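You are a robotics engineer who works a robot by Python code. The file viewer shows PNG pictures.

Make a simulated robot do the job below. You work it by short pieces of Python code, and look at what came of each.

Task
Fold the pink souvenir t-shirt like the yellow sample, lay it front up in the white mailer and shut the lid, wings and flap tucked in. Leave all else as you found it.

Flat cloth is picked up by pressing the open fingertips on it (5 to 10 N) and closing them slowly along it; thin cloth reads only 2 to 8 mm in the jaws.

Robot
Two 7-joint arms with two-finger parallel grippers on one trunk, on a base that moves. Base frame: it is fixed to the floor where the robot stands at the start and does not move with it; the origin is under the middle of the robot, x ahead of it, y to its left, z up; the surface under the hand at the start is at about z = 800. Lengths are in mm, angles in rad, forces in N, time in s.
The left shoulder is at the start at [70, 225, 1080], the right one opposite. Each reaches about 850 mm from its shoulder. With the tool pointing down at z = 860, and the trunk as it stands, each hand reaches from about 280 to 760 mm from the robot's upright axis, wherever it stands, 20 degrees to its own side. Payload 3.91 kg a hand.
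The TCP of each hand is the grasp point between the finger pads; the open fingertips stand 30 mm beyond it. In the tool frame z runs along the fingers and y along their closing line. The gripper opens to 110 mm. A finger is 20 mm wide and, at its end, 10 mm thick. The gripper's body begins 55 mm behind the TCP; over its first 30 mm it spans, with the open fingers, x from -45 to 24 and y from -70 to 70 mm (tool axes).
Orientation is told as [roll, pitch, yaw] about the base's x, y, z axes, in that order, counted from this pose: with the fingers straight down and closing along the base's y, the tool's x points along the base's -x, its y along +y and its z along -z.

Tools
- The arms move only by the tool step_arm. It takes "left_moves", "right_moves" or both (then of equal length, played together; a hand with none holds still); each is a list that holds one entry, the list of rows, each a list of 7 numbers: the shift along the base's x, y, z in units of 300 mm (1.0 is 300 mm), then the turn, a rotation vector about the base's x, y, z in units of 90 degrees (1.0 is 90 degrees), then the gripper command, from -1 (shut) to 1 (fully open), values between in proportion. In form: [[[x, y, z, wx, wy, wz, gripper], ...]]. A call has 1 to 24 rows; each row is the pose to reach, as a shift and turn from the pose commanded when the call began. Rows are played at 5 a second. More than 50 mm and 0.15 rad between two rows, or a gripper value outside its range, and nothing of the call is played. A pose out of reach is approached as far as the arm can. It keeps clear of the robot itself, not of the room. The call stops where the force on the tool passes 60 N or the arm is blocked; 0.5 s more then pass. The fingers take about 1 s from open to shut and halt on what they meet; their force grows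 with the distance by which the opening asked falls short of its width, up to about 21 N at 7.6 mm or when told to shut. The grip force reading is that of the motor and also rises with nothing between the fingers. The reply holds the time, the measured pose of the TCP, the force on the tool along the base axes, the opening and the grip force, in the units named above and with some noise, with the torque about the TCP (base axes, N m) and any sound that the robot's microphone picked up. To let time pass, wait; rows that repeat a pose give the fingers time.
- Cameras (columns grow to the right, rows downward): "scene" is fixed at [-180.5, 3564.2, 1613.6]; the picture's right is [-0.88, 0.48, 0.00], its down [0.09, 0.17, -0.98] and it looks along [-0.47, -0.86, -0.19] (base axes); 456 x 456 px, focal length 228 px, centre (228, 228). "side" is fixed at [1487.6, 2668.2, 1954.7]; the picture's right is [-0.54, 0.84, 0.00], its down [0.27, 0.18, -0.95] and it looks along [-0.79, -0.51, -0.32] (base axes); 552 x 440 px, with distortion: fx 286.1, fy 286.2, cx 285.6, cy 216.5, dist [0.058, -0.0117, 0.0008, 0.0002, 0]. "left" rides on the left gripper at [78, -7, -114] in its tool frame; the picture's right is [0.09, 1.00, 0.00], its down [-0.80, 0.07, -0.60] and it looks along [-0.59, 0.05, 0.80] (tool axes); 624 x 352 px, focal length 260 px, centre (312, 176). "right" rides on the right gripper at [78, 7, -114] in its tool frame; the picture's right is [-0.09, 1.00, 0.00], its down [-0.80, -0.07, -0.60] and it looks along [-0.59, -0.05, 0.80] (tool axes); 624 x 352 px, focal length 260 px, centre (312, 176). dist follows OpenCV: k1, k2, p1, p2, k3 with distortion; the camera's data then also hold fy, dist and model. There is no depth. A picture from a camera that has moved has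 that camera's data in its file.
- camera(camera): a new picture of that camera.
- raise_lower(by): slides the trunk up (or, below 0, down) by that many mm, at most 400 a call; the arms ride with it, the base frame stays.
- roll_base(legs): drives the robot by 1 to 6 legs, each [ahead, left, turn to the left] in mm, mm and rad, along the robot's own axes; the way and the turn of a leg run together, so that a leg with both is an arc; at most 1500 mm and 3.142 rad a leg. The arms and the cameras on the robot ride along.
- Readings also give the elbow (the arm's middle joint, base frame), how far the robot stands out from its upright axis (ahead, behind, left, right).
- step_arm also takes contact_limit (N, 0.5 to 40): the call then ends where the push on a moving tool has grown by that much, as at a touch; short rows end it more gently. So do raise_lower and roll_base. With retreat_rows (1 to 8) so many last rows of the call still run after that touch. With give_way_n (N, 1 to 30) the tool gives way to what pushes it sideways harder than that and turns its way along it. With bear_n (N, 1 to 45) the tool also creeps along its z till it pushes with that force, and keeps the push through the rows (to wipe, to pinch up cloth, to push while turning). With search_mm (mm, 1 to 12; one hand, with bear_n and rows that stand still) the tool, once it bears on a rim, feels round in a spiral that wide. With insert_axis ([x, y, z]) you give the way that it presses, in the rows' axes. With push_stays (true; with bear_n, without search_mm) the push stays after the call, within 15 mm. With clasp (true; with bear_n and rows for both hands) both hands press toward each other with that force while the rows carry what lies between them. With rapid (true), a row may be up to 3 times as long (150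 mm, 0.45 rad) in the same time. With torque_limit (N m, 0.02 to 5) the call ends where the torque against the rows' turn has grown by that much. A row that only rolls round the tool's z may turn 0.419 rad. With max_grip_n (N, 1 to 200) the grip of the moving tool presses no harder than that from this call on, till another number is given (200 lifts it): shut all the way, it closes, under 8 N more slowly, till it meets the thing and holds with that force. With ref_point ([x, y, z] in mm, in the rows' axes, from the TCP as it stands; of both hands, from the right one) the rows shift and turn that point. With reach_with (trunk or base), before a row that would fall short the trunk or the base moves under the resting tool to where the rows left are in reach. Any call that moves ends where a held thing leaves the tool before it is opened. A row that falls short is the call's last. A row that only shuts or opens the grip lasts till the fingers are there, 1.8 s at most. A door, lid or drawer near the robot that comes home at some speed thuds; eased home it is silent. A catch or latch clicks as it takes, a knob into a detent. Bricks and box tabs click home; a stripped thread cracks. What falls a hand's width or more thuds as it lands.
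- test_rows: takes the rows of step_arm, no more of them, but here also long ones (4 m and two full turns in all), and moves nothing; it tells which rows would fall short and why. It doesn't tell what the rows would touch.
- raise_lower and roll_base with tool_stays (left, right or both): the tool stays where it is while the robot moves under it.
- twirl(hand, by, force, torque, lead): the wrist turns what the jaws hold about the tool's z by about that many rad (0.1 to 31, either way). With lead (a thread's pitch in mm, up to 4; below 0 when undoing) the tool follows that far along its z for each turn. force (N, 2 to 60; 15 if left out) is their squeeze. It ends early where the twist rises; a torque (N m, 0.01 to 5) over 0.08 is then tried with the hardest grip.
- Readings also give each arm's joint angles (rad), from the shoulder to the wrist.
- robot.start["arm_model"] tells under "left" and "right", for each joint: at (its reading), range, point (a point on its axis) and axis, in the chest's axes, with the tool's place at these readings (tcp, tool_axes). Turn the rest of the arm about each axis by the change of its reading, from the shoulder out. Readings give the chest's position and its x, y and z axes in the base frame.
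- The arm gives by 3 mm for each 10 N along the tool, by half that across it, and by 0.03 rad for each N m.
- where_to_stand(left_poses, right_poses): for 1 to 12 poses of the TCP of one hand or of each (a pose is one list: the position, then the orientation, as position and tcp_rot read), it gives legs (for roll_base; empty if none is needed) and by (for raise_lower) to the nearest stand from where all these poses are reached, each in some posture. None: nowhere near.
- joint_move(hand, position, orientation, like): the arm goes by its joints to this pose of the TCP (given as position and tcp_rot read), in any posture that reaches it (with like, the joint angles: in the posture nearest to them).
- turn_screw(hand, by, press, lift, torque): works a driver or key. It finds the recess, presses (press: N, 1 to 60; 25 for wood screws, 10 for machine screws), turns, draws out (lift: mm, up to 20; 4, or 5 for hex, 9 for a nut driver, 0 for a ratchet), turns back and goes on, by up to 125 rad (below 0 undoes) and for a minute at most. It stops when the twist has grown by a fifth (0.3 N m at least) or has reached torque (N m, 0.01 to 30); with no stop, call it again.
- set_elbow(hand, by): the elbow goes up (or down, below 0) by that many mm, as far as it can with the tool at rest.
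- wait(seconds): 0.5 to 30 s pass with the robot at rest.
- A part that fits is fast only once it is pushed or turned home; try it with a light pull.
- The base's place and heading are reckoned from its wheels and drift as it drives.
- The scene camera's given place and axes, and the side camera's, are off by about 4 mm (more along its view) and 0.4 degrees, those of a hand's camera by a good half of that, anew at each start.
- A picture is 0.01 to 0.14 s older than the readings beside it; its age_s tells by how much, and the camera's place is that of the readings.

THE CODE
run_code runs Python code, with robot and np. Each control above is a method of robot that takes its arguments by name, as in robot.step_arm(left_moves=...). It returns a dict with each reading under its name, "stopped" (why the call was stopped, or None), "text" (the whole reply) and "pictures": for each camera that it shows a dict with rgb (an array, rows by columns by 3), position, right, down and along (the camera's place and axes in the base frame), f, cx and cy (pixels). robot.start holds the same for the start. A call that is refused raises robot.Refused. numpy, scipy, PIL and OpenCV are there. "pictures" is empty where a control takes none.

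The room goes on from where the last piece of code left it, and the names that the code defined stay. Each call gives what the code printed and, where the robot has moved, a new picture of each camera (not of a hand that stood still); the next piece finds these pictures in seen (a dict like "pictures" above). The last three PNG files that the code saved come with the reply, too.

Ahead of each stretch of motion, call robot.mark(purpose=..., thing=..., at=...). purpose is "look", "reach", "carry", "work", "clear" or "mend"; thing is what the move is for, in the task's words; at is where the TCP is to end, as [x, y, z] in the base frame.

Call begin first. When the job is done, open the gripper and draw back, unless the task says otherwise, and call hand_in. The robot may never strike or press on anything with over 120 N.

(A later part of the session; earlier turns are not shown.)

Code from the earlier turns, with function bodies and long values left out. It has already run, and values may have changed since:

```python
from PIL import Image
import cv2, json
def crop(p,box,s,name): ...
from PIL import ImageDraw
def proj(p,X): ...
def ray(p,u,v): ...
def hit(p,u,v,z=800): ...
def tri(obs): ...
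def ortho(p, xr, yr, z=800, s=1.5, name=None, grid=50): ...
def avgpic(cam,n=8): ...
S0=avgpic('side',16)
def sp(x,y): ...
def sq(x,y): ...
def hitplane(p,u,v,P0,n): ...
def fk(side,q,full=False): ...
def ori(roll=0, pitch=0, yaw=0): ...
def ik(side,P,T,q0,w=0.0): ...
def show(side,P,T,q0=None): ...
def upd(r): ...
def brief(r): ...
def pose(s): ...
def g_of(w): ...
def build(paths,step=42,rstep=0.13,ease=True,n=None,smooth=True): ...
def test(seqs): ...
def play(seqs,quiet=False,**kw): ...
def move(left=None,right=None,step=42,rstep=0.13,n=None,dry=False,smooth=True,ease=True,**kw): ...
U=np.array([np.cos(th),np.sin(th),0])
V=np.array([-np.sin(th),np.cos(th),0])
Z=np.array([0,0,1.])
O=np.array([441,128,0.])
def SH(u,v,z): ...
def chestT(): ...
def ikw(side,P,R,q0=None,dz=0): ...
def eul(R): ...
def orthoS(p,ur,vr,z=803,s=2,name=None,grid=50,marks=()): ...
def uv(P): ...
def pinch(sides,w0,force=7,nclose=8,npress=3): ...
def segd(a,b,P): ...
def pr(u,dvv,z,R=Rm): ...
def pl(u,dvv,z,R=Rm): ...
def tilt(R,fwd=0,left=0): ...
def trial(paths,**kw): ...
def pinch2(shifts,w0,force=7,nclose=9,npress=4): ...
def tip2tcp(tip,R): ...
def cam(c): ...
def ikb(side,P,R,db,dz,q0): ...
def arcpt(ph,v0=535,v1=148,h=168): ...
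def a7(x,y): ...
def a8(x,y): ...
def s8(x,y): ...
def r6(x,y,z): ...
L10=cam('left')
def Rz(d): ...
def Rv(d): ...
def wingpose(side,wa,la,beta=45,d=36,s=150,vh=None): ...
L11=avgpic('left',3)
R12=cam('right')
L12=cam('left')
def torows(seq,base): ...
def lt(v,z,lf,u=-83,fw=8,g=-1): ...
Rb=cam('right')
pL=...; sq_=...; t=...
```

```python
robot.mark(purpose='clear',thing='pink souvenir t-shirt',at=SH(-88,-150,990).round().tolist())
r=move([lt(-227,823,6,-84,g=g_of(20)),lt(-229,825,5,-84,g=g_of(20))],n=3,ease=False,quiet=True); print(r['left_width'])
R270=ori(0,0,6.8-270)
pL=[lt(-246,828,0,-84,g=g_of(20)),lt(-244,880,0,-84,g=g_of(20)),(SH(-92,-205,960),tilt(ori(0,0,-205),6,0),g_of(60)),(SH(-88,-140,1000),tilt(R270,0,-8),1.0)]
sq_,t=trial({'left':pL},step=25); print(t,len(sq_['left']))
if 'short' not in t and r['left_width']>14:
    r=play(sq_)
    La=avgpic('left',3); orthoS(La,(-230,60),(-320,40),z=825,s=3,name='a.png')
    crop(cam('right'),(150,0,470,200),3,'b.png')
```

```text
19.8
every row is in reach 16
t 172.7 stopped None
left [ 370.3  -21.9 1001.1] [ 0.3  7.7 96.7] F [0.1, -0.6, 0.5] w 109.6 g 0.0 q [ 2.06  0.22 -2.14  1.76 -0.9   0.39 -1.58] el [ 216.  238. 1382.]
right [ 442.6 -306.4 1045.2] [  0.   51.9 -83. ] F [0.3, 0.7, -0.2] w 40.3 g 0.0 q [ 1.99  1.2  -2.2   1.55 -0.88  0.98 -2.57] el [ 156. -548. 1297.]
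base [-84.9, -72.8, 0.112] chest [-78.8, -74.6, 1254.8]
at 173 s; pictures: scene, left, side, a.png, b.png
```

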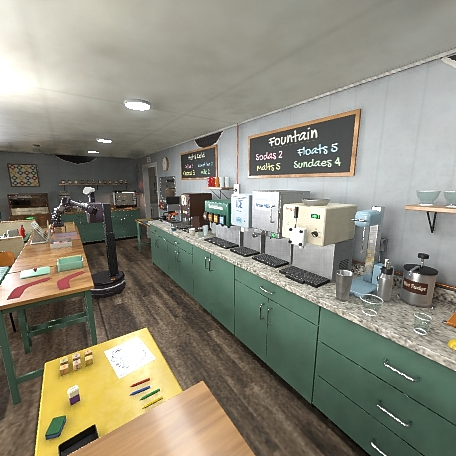

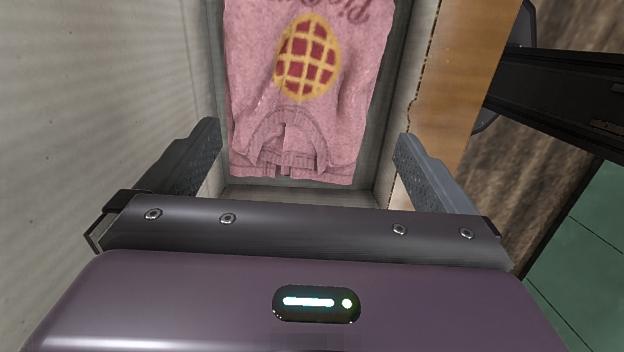

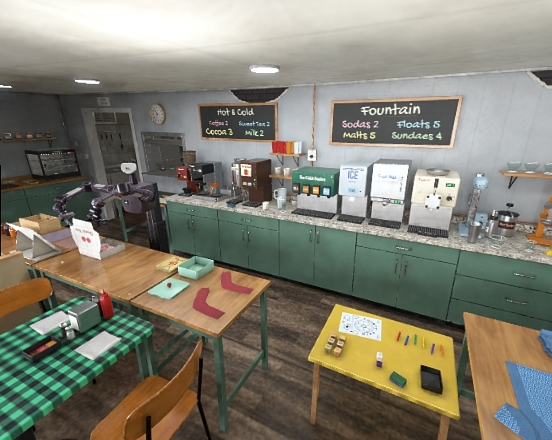

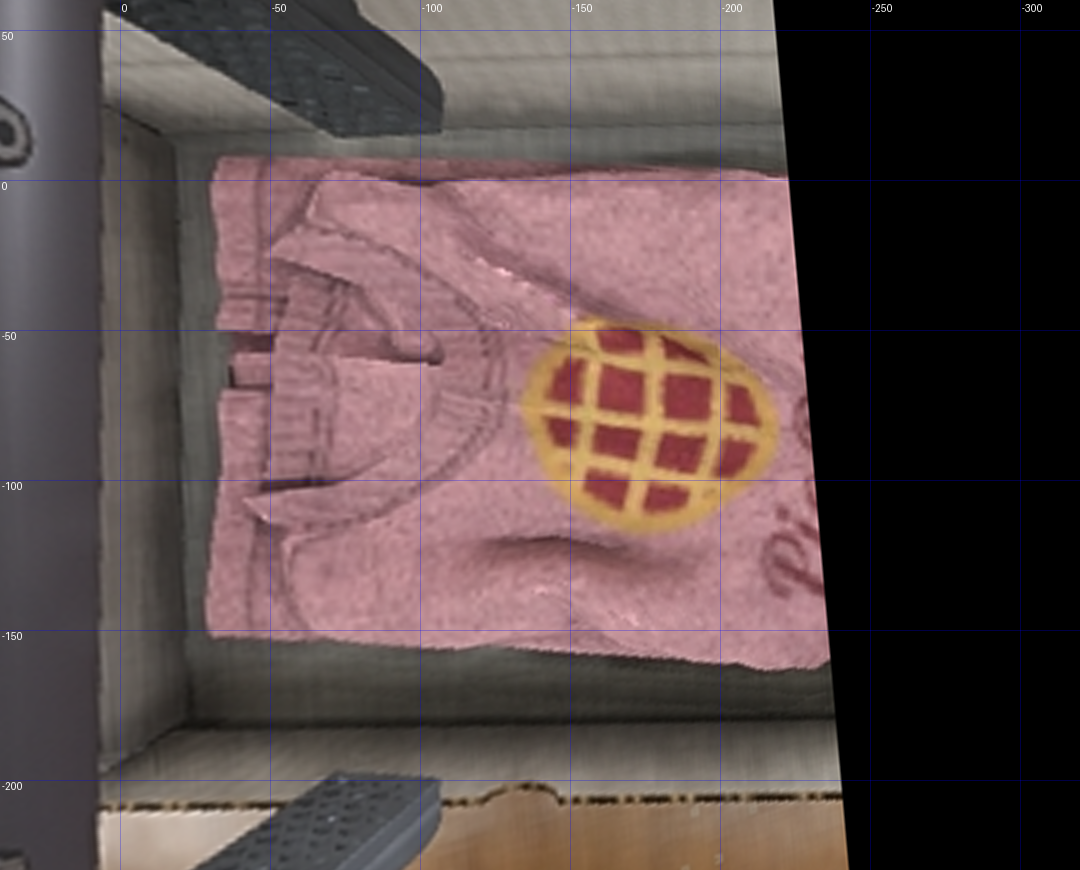

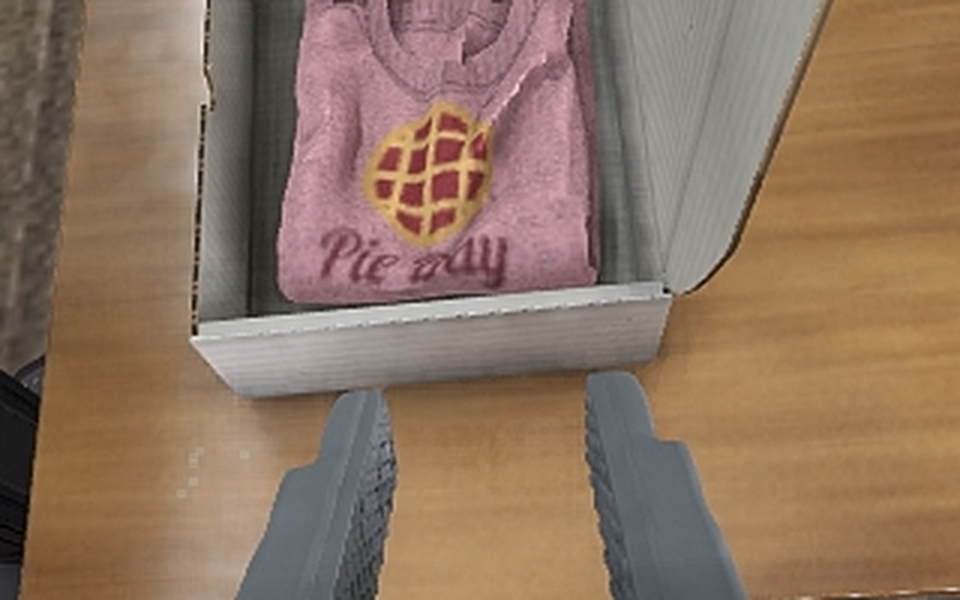

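```python
Ra=avgpic('right',3)
crop(La,(200,0,420,200),5,'a.png'); crop(Ra,(230,0,370,110),8,'b.png')
# photo-consistency height map of the packet from the two hand cameras
def og(p,z,s=1.0):
    us=np.arange(20,-175,-1/s); vs=np.arange(-60,-235,-1/s); Vv,Uu=np.meshgrid(vs,us)
    q,_=proj(p,O+Uu[...,None]*U+Vv[...,None]*V+z*Z)
    im=cv2.remap(np.ascontiguousarray(p['rgb']),(q[...,0]-.5).astype('f4'),(q[...,1]-.5).astype('f4'),cv2.INTER_LINEAR).astype('f4')
    g=im.sum(2); return g
def ncc(a,b,k=21):
    f=lambda x:cv2.blur(x,(k,k)); a=a-f(a); b=b-f(b); return f(a*b)/np.sqrt(f(a*a)*f(b*b)+1e-3)
zs=np.arange(804,866,2); C=np.array([ncc(cv2.GaussianBlur(og(La,z),(0,0),1.2),cv2.GaussianBlur(og(Ra,z),(0,0),1.0),27) for z in zs])
H=zs[C.argmax(0)]; Q=C.max(0)
for i in range(25,180,20): print(20-i,[('%d'%(H[i,j]-800) if Q[i,j]>0.6 else ' .') for j in range(10,170,15)])
print([-60-j for j in range(10,170,15)])
```

```text
-5 [' .', '26', '28', '24', '26', '32', '36', '50', '40', '44', ' .']
-25 [' .', ' .', '22', '24', '26', '28', '24', '24', '50', '48', ' .']
-45 [' .', ' .', ' .', '22', '28', '30', '30', '26', '26', '26', ' .']
-65 [' .', ' .', '22', '28', '28', '26', '28', '28', '28', '26', ' .']
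-85 ['8', '42', ' .', ' .', ' .', ' .', '26', ' .', ' .', '24', '26']
-105 ['8', '10', '10', '12', '16', '18', '18', '20', '20', '20', ' .']
-125 ['4', '14', '16', '20', '26', '34', '28', '30', '30', '32', ' .']
-145 ['22', '24', '28', '28', '42', '28', '30', '22', '38', '34', '34']
[-70, -85, -100, -115, -130, -145, -160, -175, -190, -205, -220]
at 173 s; pictures: a.png, b.png
```

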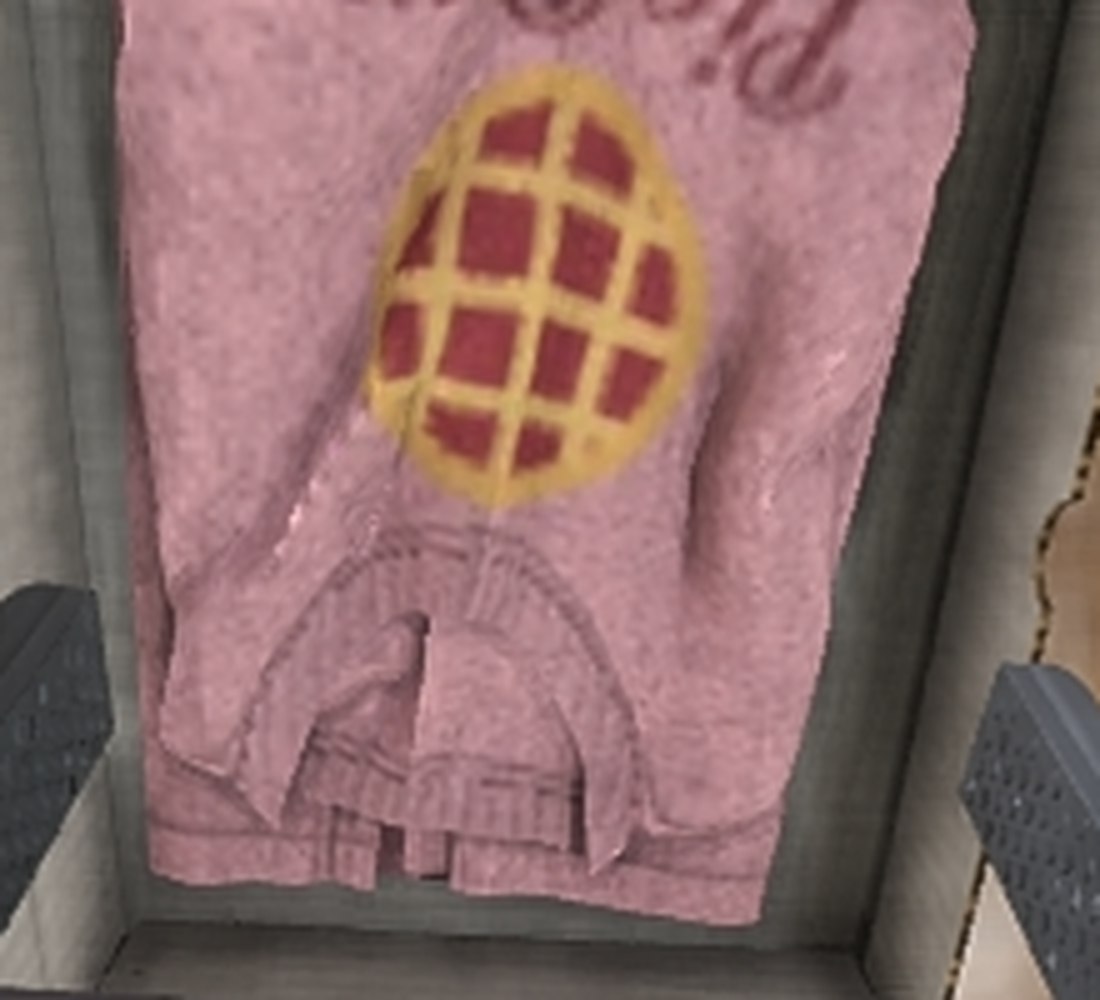

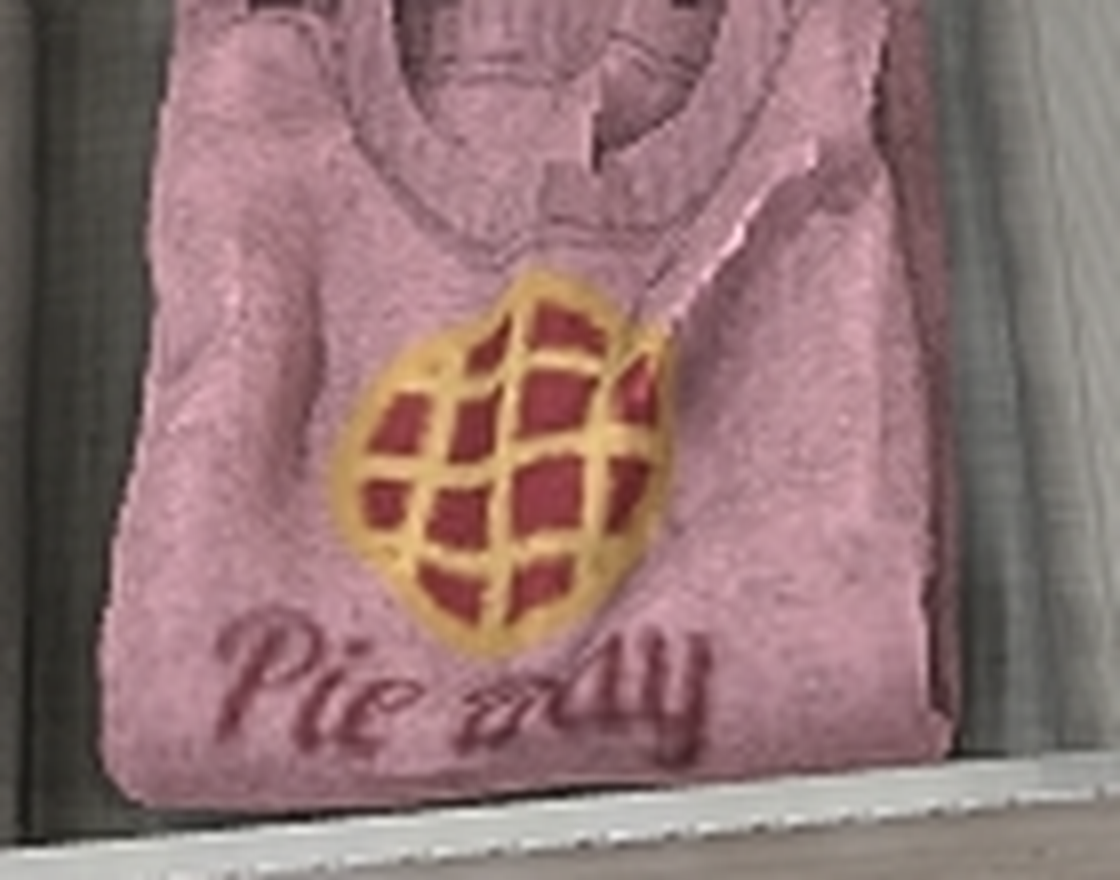

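```python
robot.mark(purpose='work',thing='pink souvenir t-shirt',at=SH(-80,-222,844).round().tolist())
pL=[(SH(-82,-205,925),R270,1.0),(SH(-80,-222,885),R270,1.0),(SH(-80,-222,843),R270,1.0)]
sq_,t=trial({'left':pL},step=22); print(t)
if 'short' not in t:
    r=play(sq_)
    robot.mark(purpose='work',thing='pink souvenir t-shirt',at=SH(-78,-140,845).round().tolist())
    r=move([(SH(-80,-220,875),R270,1.0),(SH(-79,-182,892),R270,1.0),(SH(-78,-142,878),R270,1.0),(SH(-78,-140,845),R270,1.0)],step=20)
    robot.mark(purpose='reach',thing='white mailer',at=SH(-60,70,1060).round().tolist())
    r=move([(SH(-79,-140,900),R270,1.0),(SH(-85,-110,1000),tilt(R270,0,-12),1.0)],step=35)
    La=avgpic('left',3); orthoS(La,(-230,60),(-320,40),z=822,s=3,name='a.png')
    Ra=avgpic('right',3); crop(Ra,(150,0,470,200),3,'b.png')
    C=np.array([ncc(cv2.GaussianBlur(og(La,z),(0,0),1.2),cv2.GaussianBlur(og(Ra,z),(0,0),1.0),27) for z in zs]); H=zs[C.argmax(0)]; Q=C.max(0)
    for i in range(25,180,20): print(20-i,[('%d'%(H[i,j]-800) if Q[i,j]>0.6 else ' .') for j in range(10,170,15)])
```

```text
every row is in reach
t 175.1 stopped None
left [ 388.4 -101.8  844.4] [ 0.1  0.1 96.9] F [-0.4, 0.5, 3.6] w 109.6 g 0.0 q [ 1.57 -0.18 -2.13  1.18 -1.03  0.2  -1.71] el [ 257.  124. 1248.]
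right [ 442.7 -306.7 1043.3] [  0.   51.9 -82.9] F [-0.8, -0.5, -0.4] w 40.3 g 0.1 q [ 1.98  1.2  -2.2   1.55 -0.88  0.98 -2.56] el [ 158. -545. 1295.]
base [-84.9, -72.8, 0.112] chest [-79.0, -73.8, 1256.7]
t 177.4 stopped None
left [378.3 -19.2 844.6] [-0.2  0.1 96.9] F [-0.4, 0.0, 4.2] w 109.6 g 0.2 q [ 1.62  0.07 -2.15  1.44 -1.    0.11 -1.74] el [ 256.  199. 1262.]
right [ 443.  -306.9 1043.1] [  0.   51.9 -83. ] F [0.7, 0.9, -0.6] w 40.3 g 0.1 q [ 1.98  1.2  -2.2   1.55 -0.88  0.98 -2.56] el [ 157. -546. 1295.]
base [-84.9, -72.8, 0.112] chest [-78.5, -73.5, 1256.7]
t 179.2 stopped None
left [372.7   9.  996.8] [-0.2 11.9 96.5] F [0.4, 0.1, 0.3] w 109.6 g 0.0 q [ 1.9   0.44 -1.97  1.8  -1.04  0.26 -1.74] el [ 212.  299. 1339.]
right [ 443.2 -306.6 1044.2] [  0.   51.9 -83. ] F [0.3, -0.3, -0.4] w 40.3 g 0.1 q [ 1.98  1.2  -2.2   1.55 -0.88  0.98 -2.57] el [ 160. -550. 1295.]
base [-84.9, -72.8, 0.112] chest [-78.6, -73.1, 1256.5]
-5 [' .', '26', '30', '22', '24', '28', '42', '52', '34', ' .', ' .']
-25 [' .', ' .', '26', '24', '26', '28', '22', ' .', ' .', ' .', ' .']
-45 [' .', ' .', '18', '22', ' .', '30', '30', '28', '28', ' .', ' .']
-65 [' .', ' .', '24', '30', '28', '28', '30', '30', '28', '8', ' .']
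-85 ['8', ' .', ' .', ' .', ' .', ' .', ' .', ' .', ' .', ' .', '38']
-105 ['10', '12', '12', '14', '22', '22', '22', '22', '22', ' .', ' .']
-125 ['8', ' .', '22', '24', '28', '28', '26', '26', '28', ' .', ' .']
-145 ['26', '28', '32', '32', '44', '52', '34', '20', '24', '28', ' .']
at 179 s; pictures: scene, left, side, a.png, b.png
```

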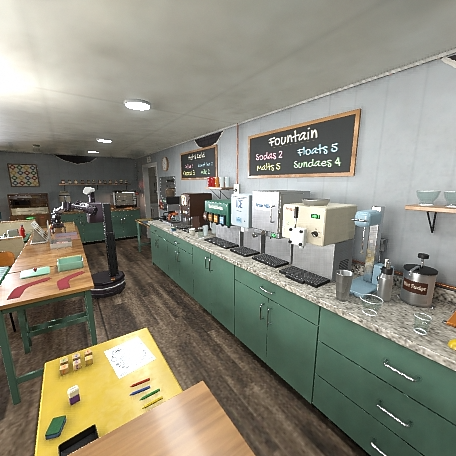

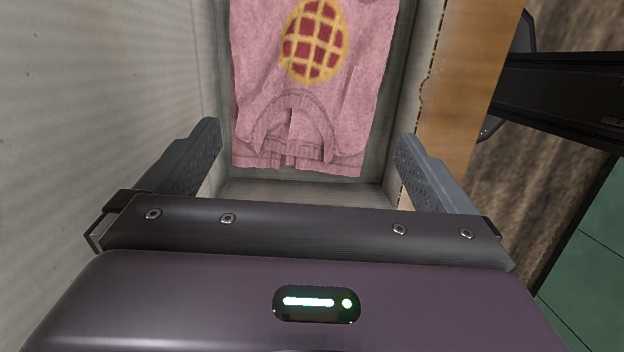

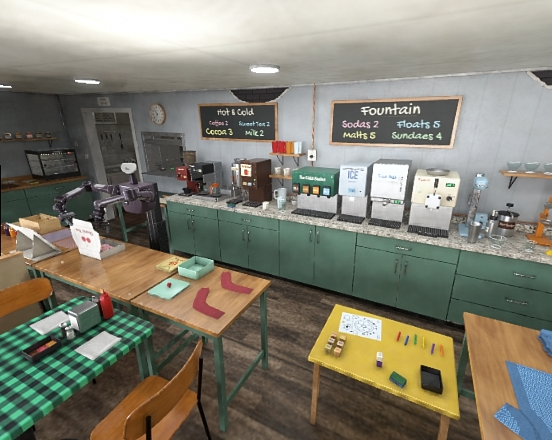

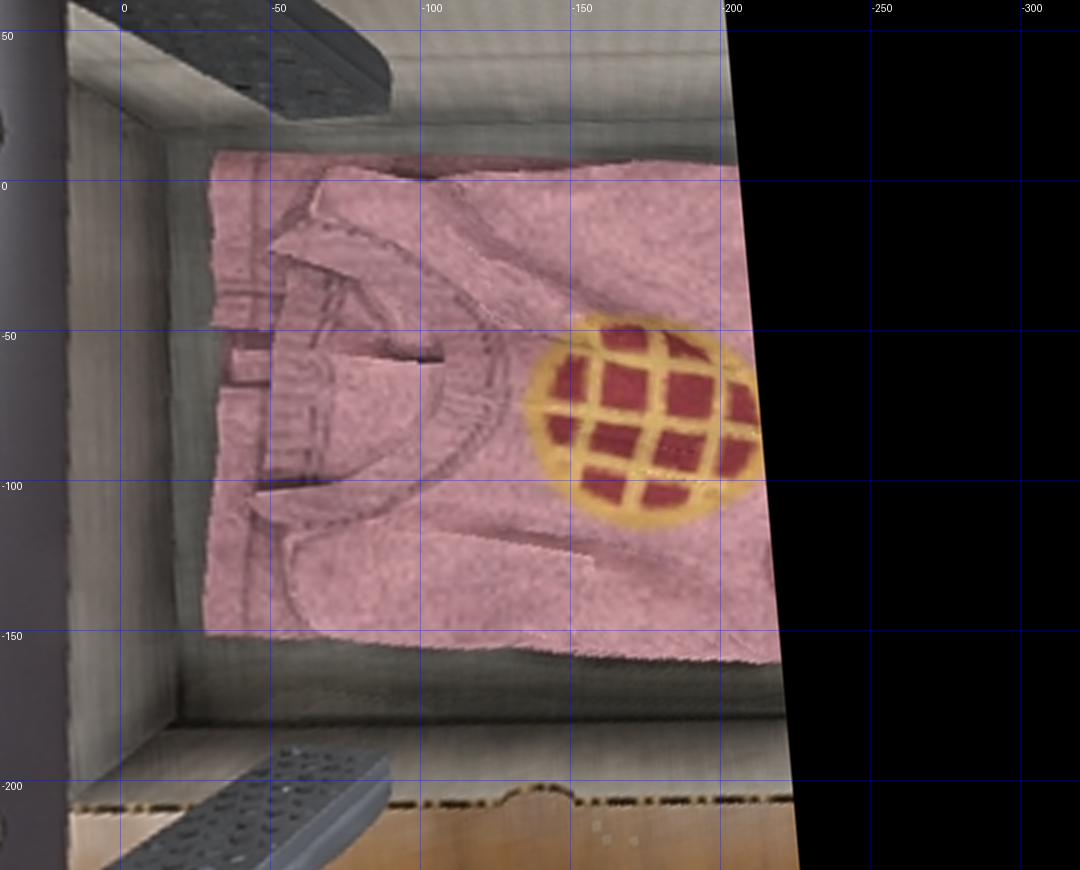

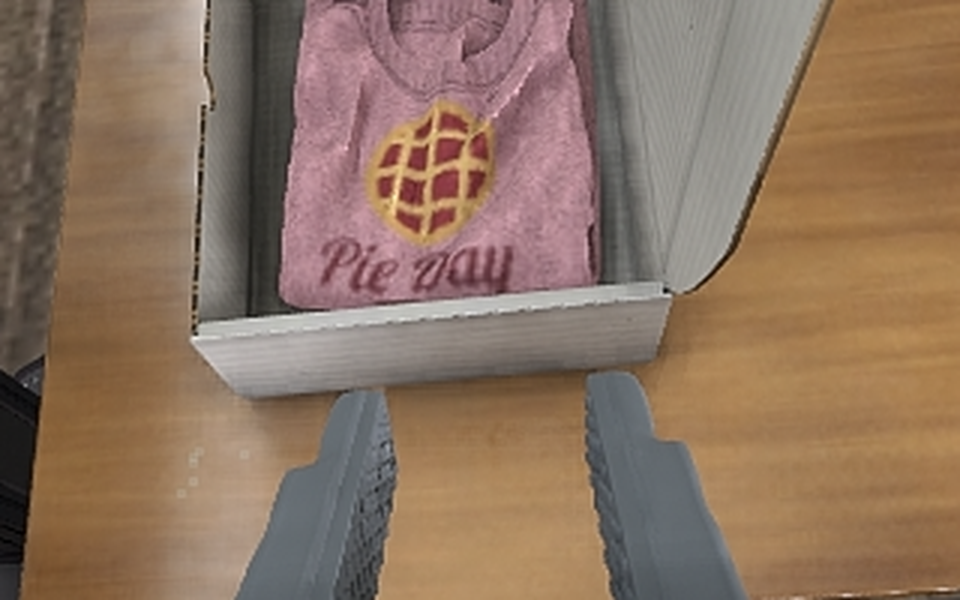

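```python
def orthoL(p,vr,zr,u=25,s=2.5,name=None,grid=25):
    zs_=np.arange(zr[1],zr[0],-1/s); vs=np.arange(vr[1],vr[0],-1/s); Vv,Zz=np.meshgrid(vs,zs_)
    q,zz=proj(p,O+u*U+Vv[...,None]*V+Zz[...,None]*Z); q[zz<=0]=-100
    im=cv2.remap(np.ascontiguousarray(p['rgb']),(q[...,0]-.5).astype('f4'),(q[...,1]-.5).astype('f4'),cv2.INTER_CUBIC)
    I=Image.fromarray(im); D=ImageDraw.Draw(I,'RGBA')
    for x in range(int(np.ceil(zr[0]/grid))*grid,int(zr[1]),grid):
        r=(zr[1]-x)*s; D.line([(0,r),(I.width,r)],fill=(0,0,255,50)); D.text((2,r),str(x),fill=(255,0,0,255))
    for y in range(int(np.ceil(vr[0]/grid))*grid,int(vr[1]),grid):
        c=(vr[1]-y)*s; D.line([(c,0),(c,I.height)],fill=(0,0,255,50)); D.text((c+2,2),str(y),fill=(255,0,0,255))
    if name: I.save(name)
    return I
orthoL(S0,(-360,80),(790,1150),u=27,name='a.png')
A=orthoL(L10,(-120,90),(790,1150),u=24); B=orthoL(R12,(-360,-150),(790,1150),u=25)
I=Image.new('RGB',(A.width+B.width,A.height)); I.paste(A,(0,0)); I.paste(B,(A.width,0)); I.save('b.png')
A=orthoL(L12,(-120,90),(790,1150),u=25); B=orthoL(L11,(-360,-150),(790,1150),u=25)
I=Image.new('RGB',(A.width+B.width,A.height)); I.paste(A,(0,0)); I.paste(B,(A.width,0)); I.save('c.png')
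```

```text
at 179 s; pictures: a.png, b.png, c.png
```

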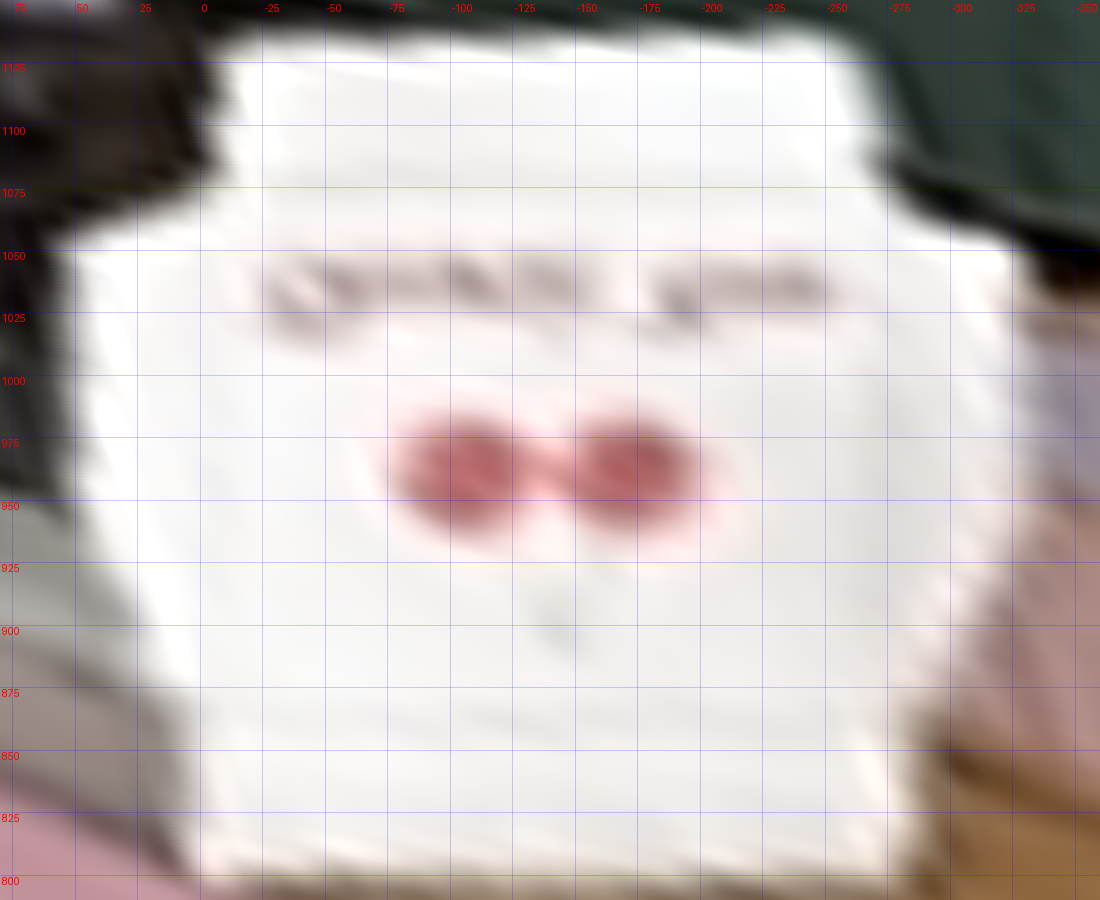

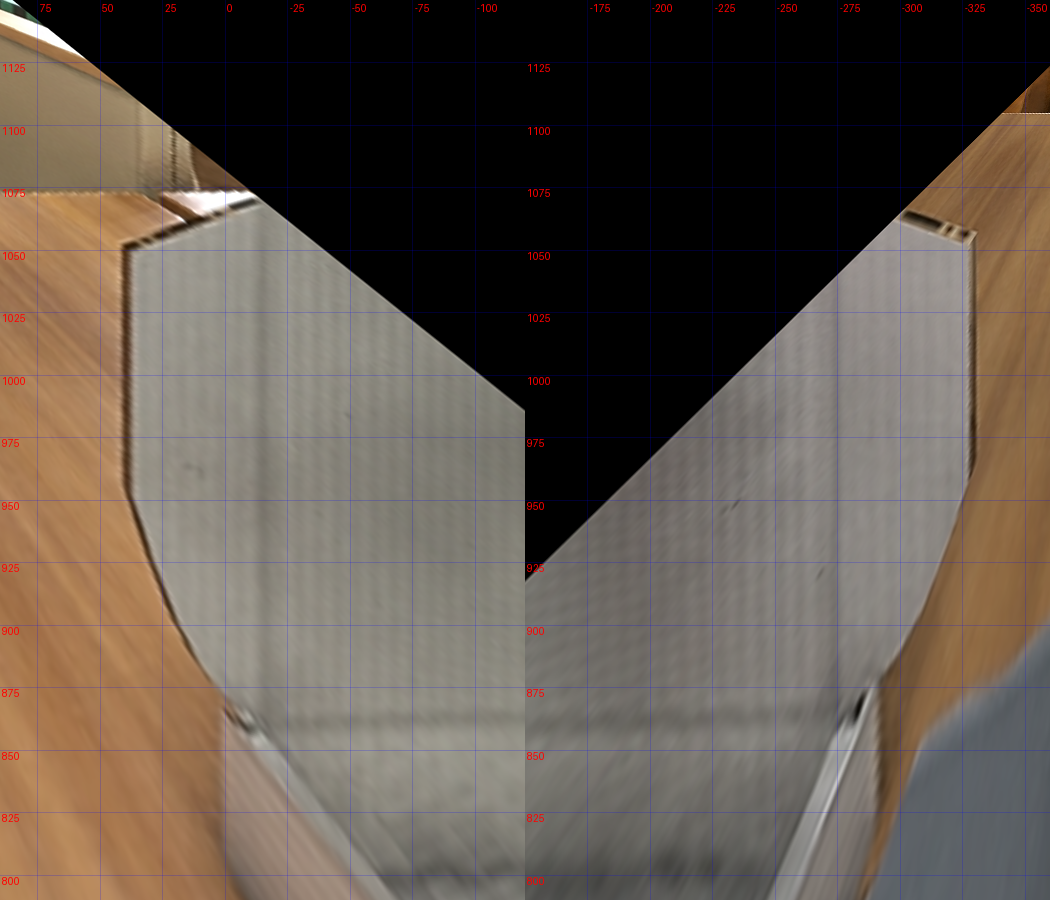

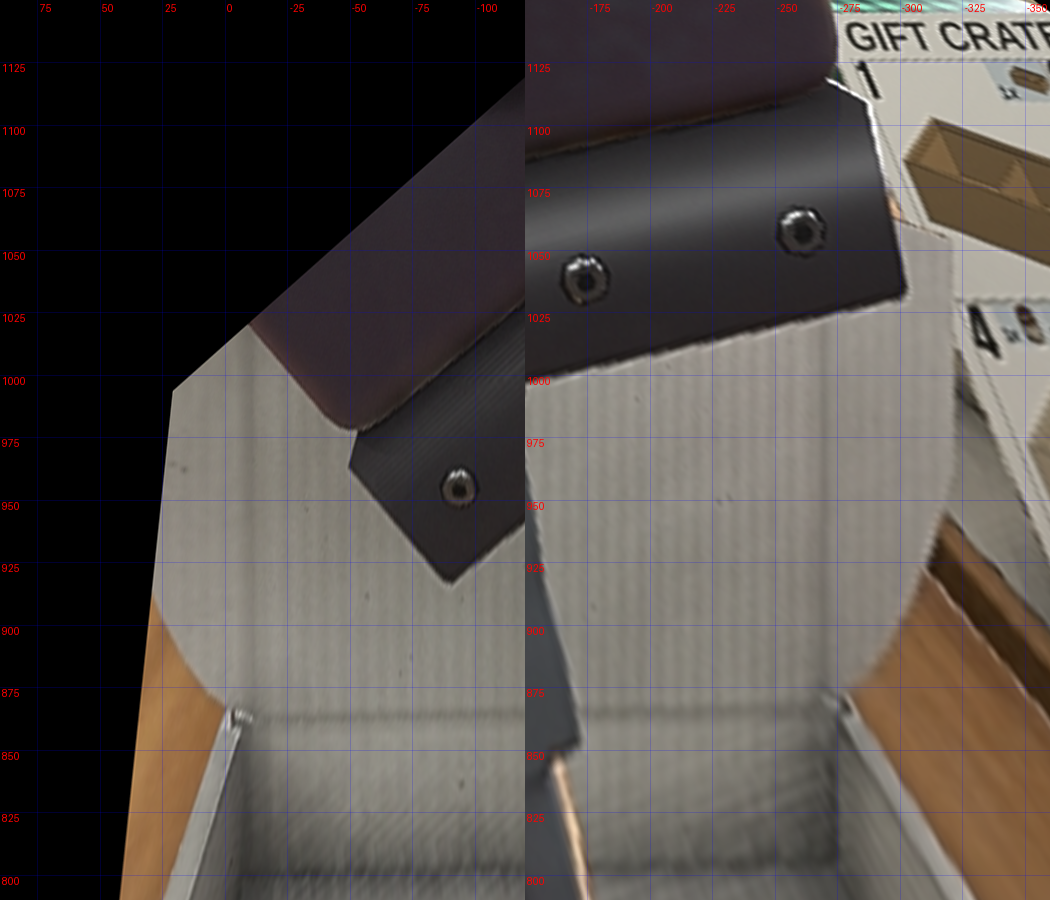

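```python
HG=SH(28,0,862); VH={'left':-9,'right':-272}
def wing(side,wa,la=0,back=0,beta=40,d=22,s=135,g=-1):
    sg=1 if side=='left' else -1
    R=tilt(ori(0,0,6.8+90*sg),0,-(90-beta)*sg)
    P=sg*V*d+Z*s-(30+back)*R[:,2]
    R=Rz(sg*wa)@R; P=Rz(sg*wa)@P
    return (HG+VH[side]*V+Rv(-la)@P, Rv(-la)@R, g)
gw=g_of(40)
wl=wing('left',0,back=58,g=gw); wr=wing('right',0,back=58,g=gw); print(uv(wl[0]),uv(wr[0]))
pL=[(SH(-80,10,1035),tilt(R270,0,-32),g_of(60)),(SH(-45,88,1055),wl[1],gw),wl]
pR=[(SH(-35,-410,1047),None,gw),(SH(-10,-385,1052),wr[1],gw),wr]
sq_,t=trial({'left':pL,'right':pR},step=30); print(t)
if 'short' not in t:
    robot.mark(purpose='reach',thing='white mailer wings',at=wing('left',0)[0].round().tolist())
    r=play(sq_)
    Lw=avgpic('left',2); Rw=avgpic('right',2)
    def overlay(p,pts,box,s,name):
        I=Image.fromarray(p['rgb']).crop(box); I=I.resize((int(I.width*s),int(I.height*s)),Image.LANCZOS); D=ImageDraw.Draw(I)
        for X in pts:
            q,zz=proj(p,X)
            if zz>0: x,y=(q-np.array(box[:2]))*s; D.ellipse([x-3,y-3,x+3,y+3],outline=(0,255,0),width=2)
        I.save(name)
    def wingpts(side,wa=0,la=0):
        sg=1 if side=='left' else -1
        return [HG+VH[side]*V+Rv(-la)@(Rz(sg*wa)@(sg*V*d+Z*s)) for d,s in [(0,0),(0,210),(52,190),(52,95),(35,43),(26,200),(52,140)]]
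    overlay(Lw,wingpts('left'),(150,0,470,230),4,'a.png'); overlay(Rw,wingpts('right'),(150,0,470,230),4,'b.png')
```

```text
[  28.    80.4 1053.6] [  28.  -361.4 1053.6]
every row is in reach
t 182.5 stopped None
left [ 456.2  209.2 1054.1] [ 0.2 50.  97.1] F [0.1, -0.6, -0.3] w 40.8 g 0.1 q [ 1.83  0.95 -2.03  1.39 -0.78  0.94 -2.37] el [ 118.  410. 1296.]
right [ 512.  -225.7 1054.6] [  0.   50.1 -83.2] F [0.5, 0.3, -0.9] w 40.3 g 0.1 q [ 1.85  0.92 -2.07  1.36 -0.74  0.97 -2.37] el [ 227. -492. 1302.]
base [-84.9, -72.8, 0.112] chest [-77.4, -72.0, 1256.6]
at 183 s; pictures: scene, right, left, side, a.png, b.png
```

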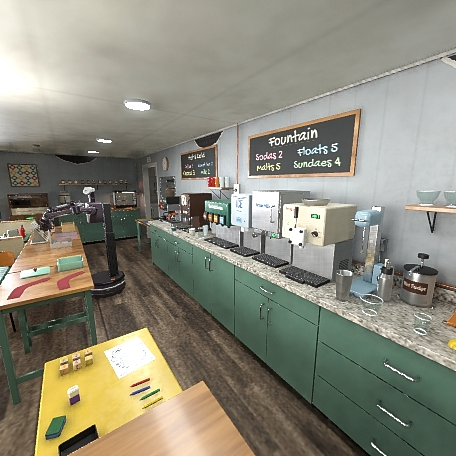

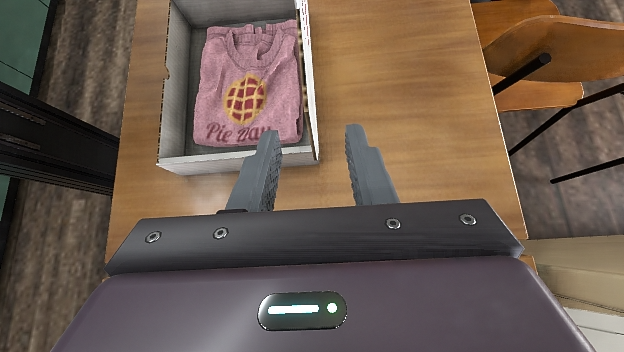

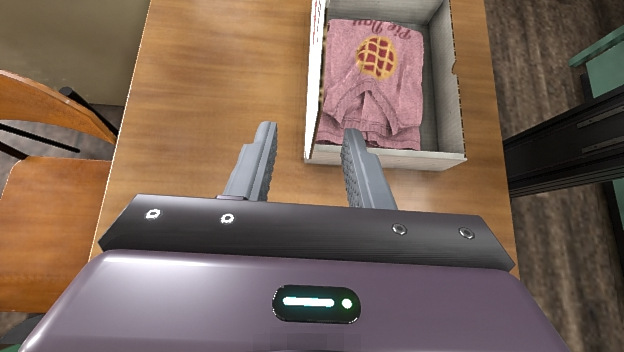

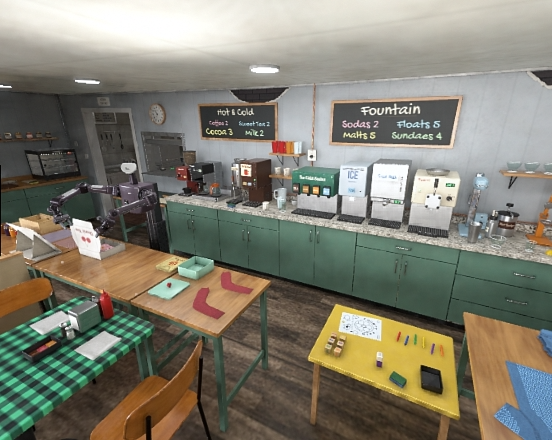

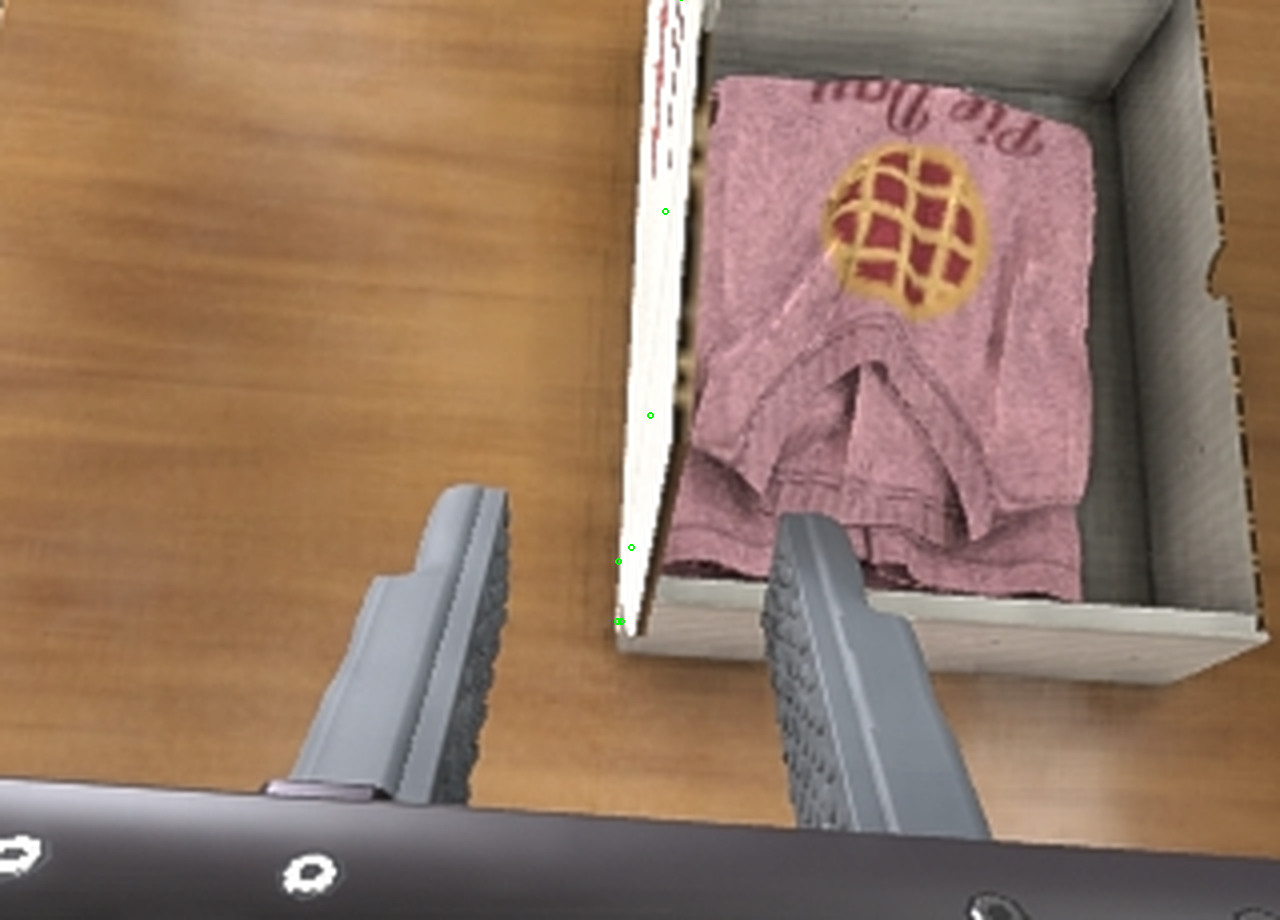

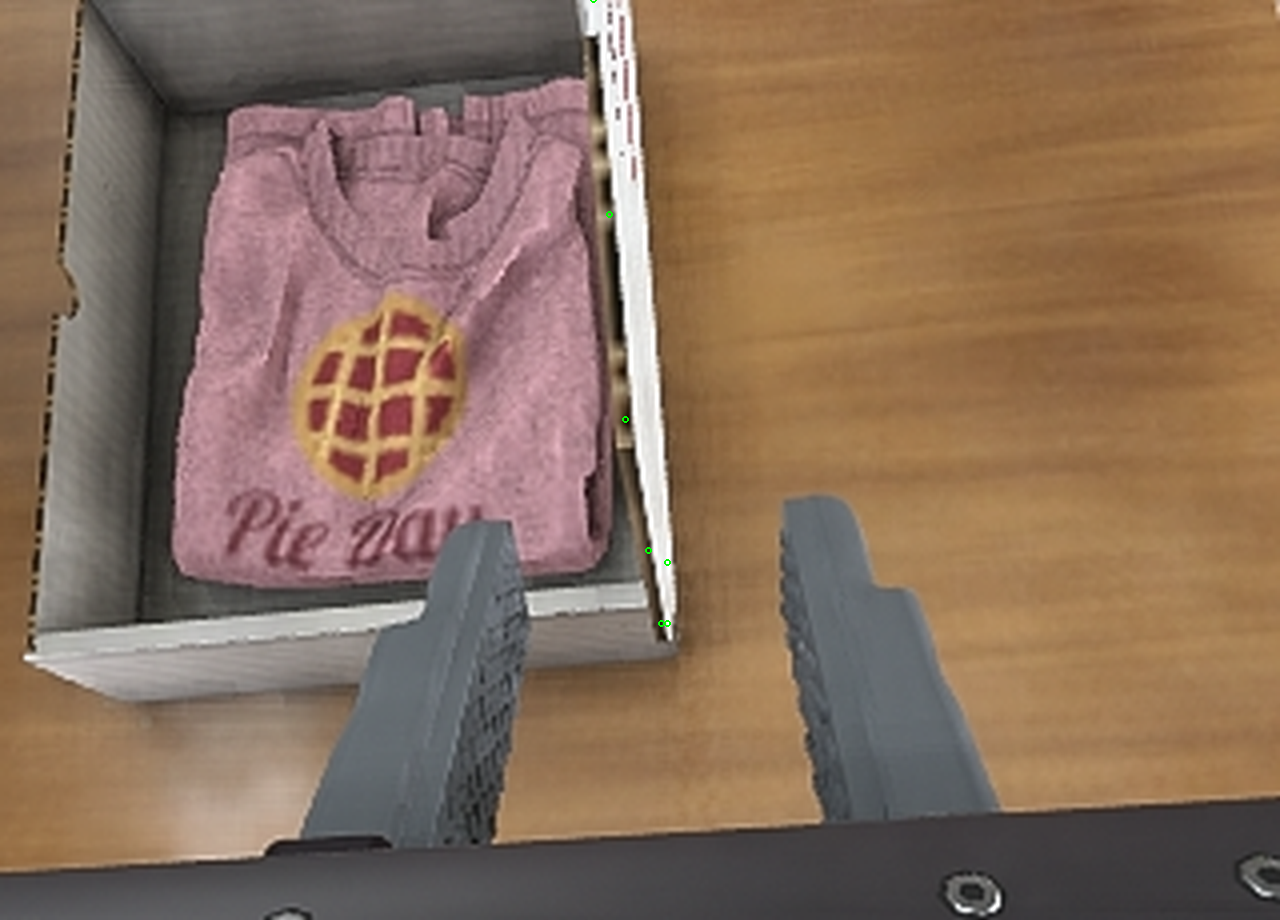

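```python
UOFF={'left':-3.5,'right':-0.5}
def wg(side,wa,**k):
    P,R,g=wing(side,wa,**k); return (P+UOFF[side]*U,R,g)
r=move([wg('left',0,back=25,g=g_of(24)),wg('left',0,g=g_of(16))],[wg('right',0,back=25,g=g_of(24)),wg('right',0,g=g_of(16))],step=16,quiet=True)
gf=g_of(7)
angs=(8,30,55,80,106)
pL=[wg('left',a,g=gf) for a in angs]; pR=[wg('right',a,g=gf) for a in angs]
sq_,t=trial({'left':pL,'right':pR},step=20,rstep=0.1); print(t,len(sq_['left']))
if 'short' not in t:
    robot.mark(purpose='work',thing='white mailer wings',at=pL[-1][0].round().tolist())
    r=play(sq_); print(r['left_moment'],r['right_moment'])
    Lw=cam('left'); Rw=cam('right')
    overlay(Lw,wingpts('left',106),(100,0,520,230),3,'a.png'); overlay(Rw,wingpts('right',106),(100,0,520,230),3,'b.png')
    crop(avgpic('side',8),(40,180,180,280),9,'c.png')
```

```text
every row is in reach 20
t 187.3 stopped stopped in row 13 (left hand): the held thing left the tool; the commanded pose is now the measured one
left [ 426.4  142.1 1015.7] [  0.3  49.8 156.1] F [-0.1, 0.7, 0.2] w 7.2 g 2.3 q [ 1.57  1.19 -1.82  2.14 -0.48 -0.39 -1.42] el [  58.  444. 1250.]
right [ 466.2 -169.1 1019.1] [-1.000e-01  5.020e+01 -1.426e+02] F [-1.0, -1.2, 0.5] w 7.9 g 2.5 q [ 1.59  1.19 -1.84  2.12 -0.48 -0.37 -1.42] el [ 172. -544. 1254.]
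base [-84.9, -72.8, 0.112] chest [-80.3, -71.5, 1257.3]
[-0.02, 0.03, -0.1] [-0.02, 0.05, 0.11]
at 187 s; pictures: scene, right, left, side, a.png, b.png, c.png
```

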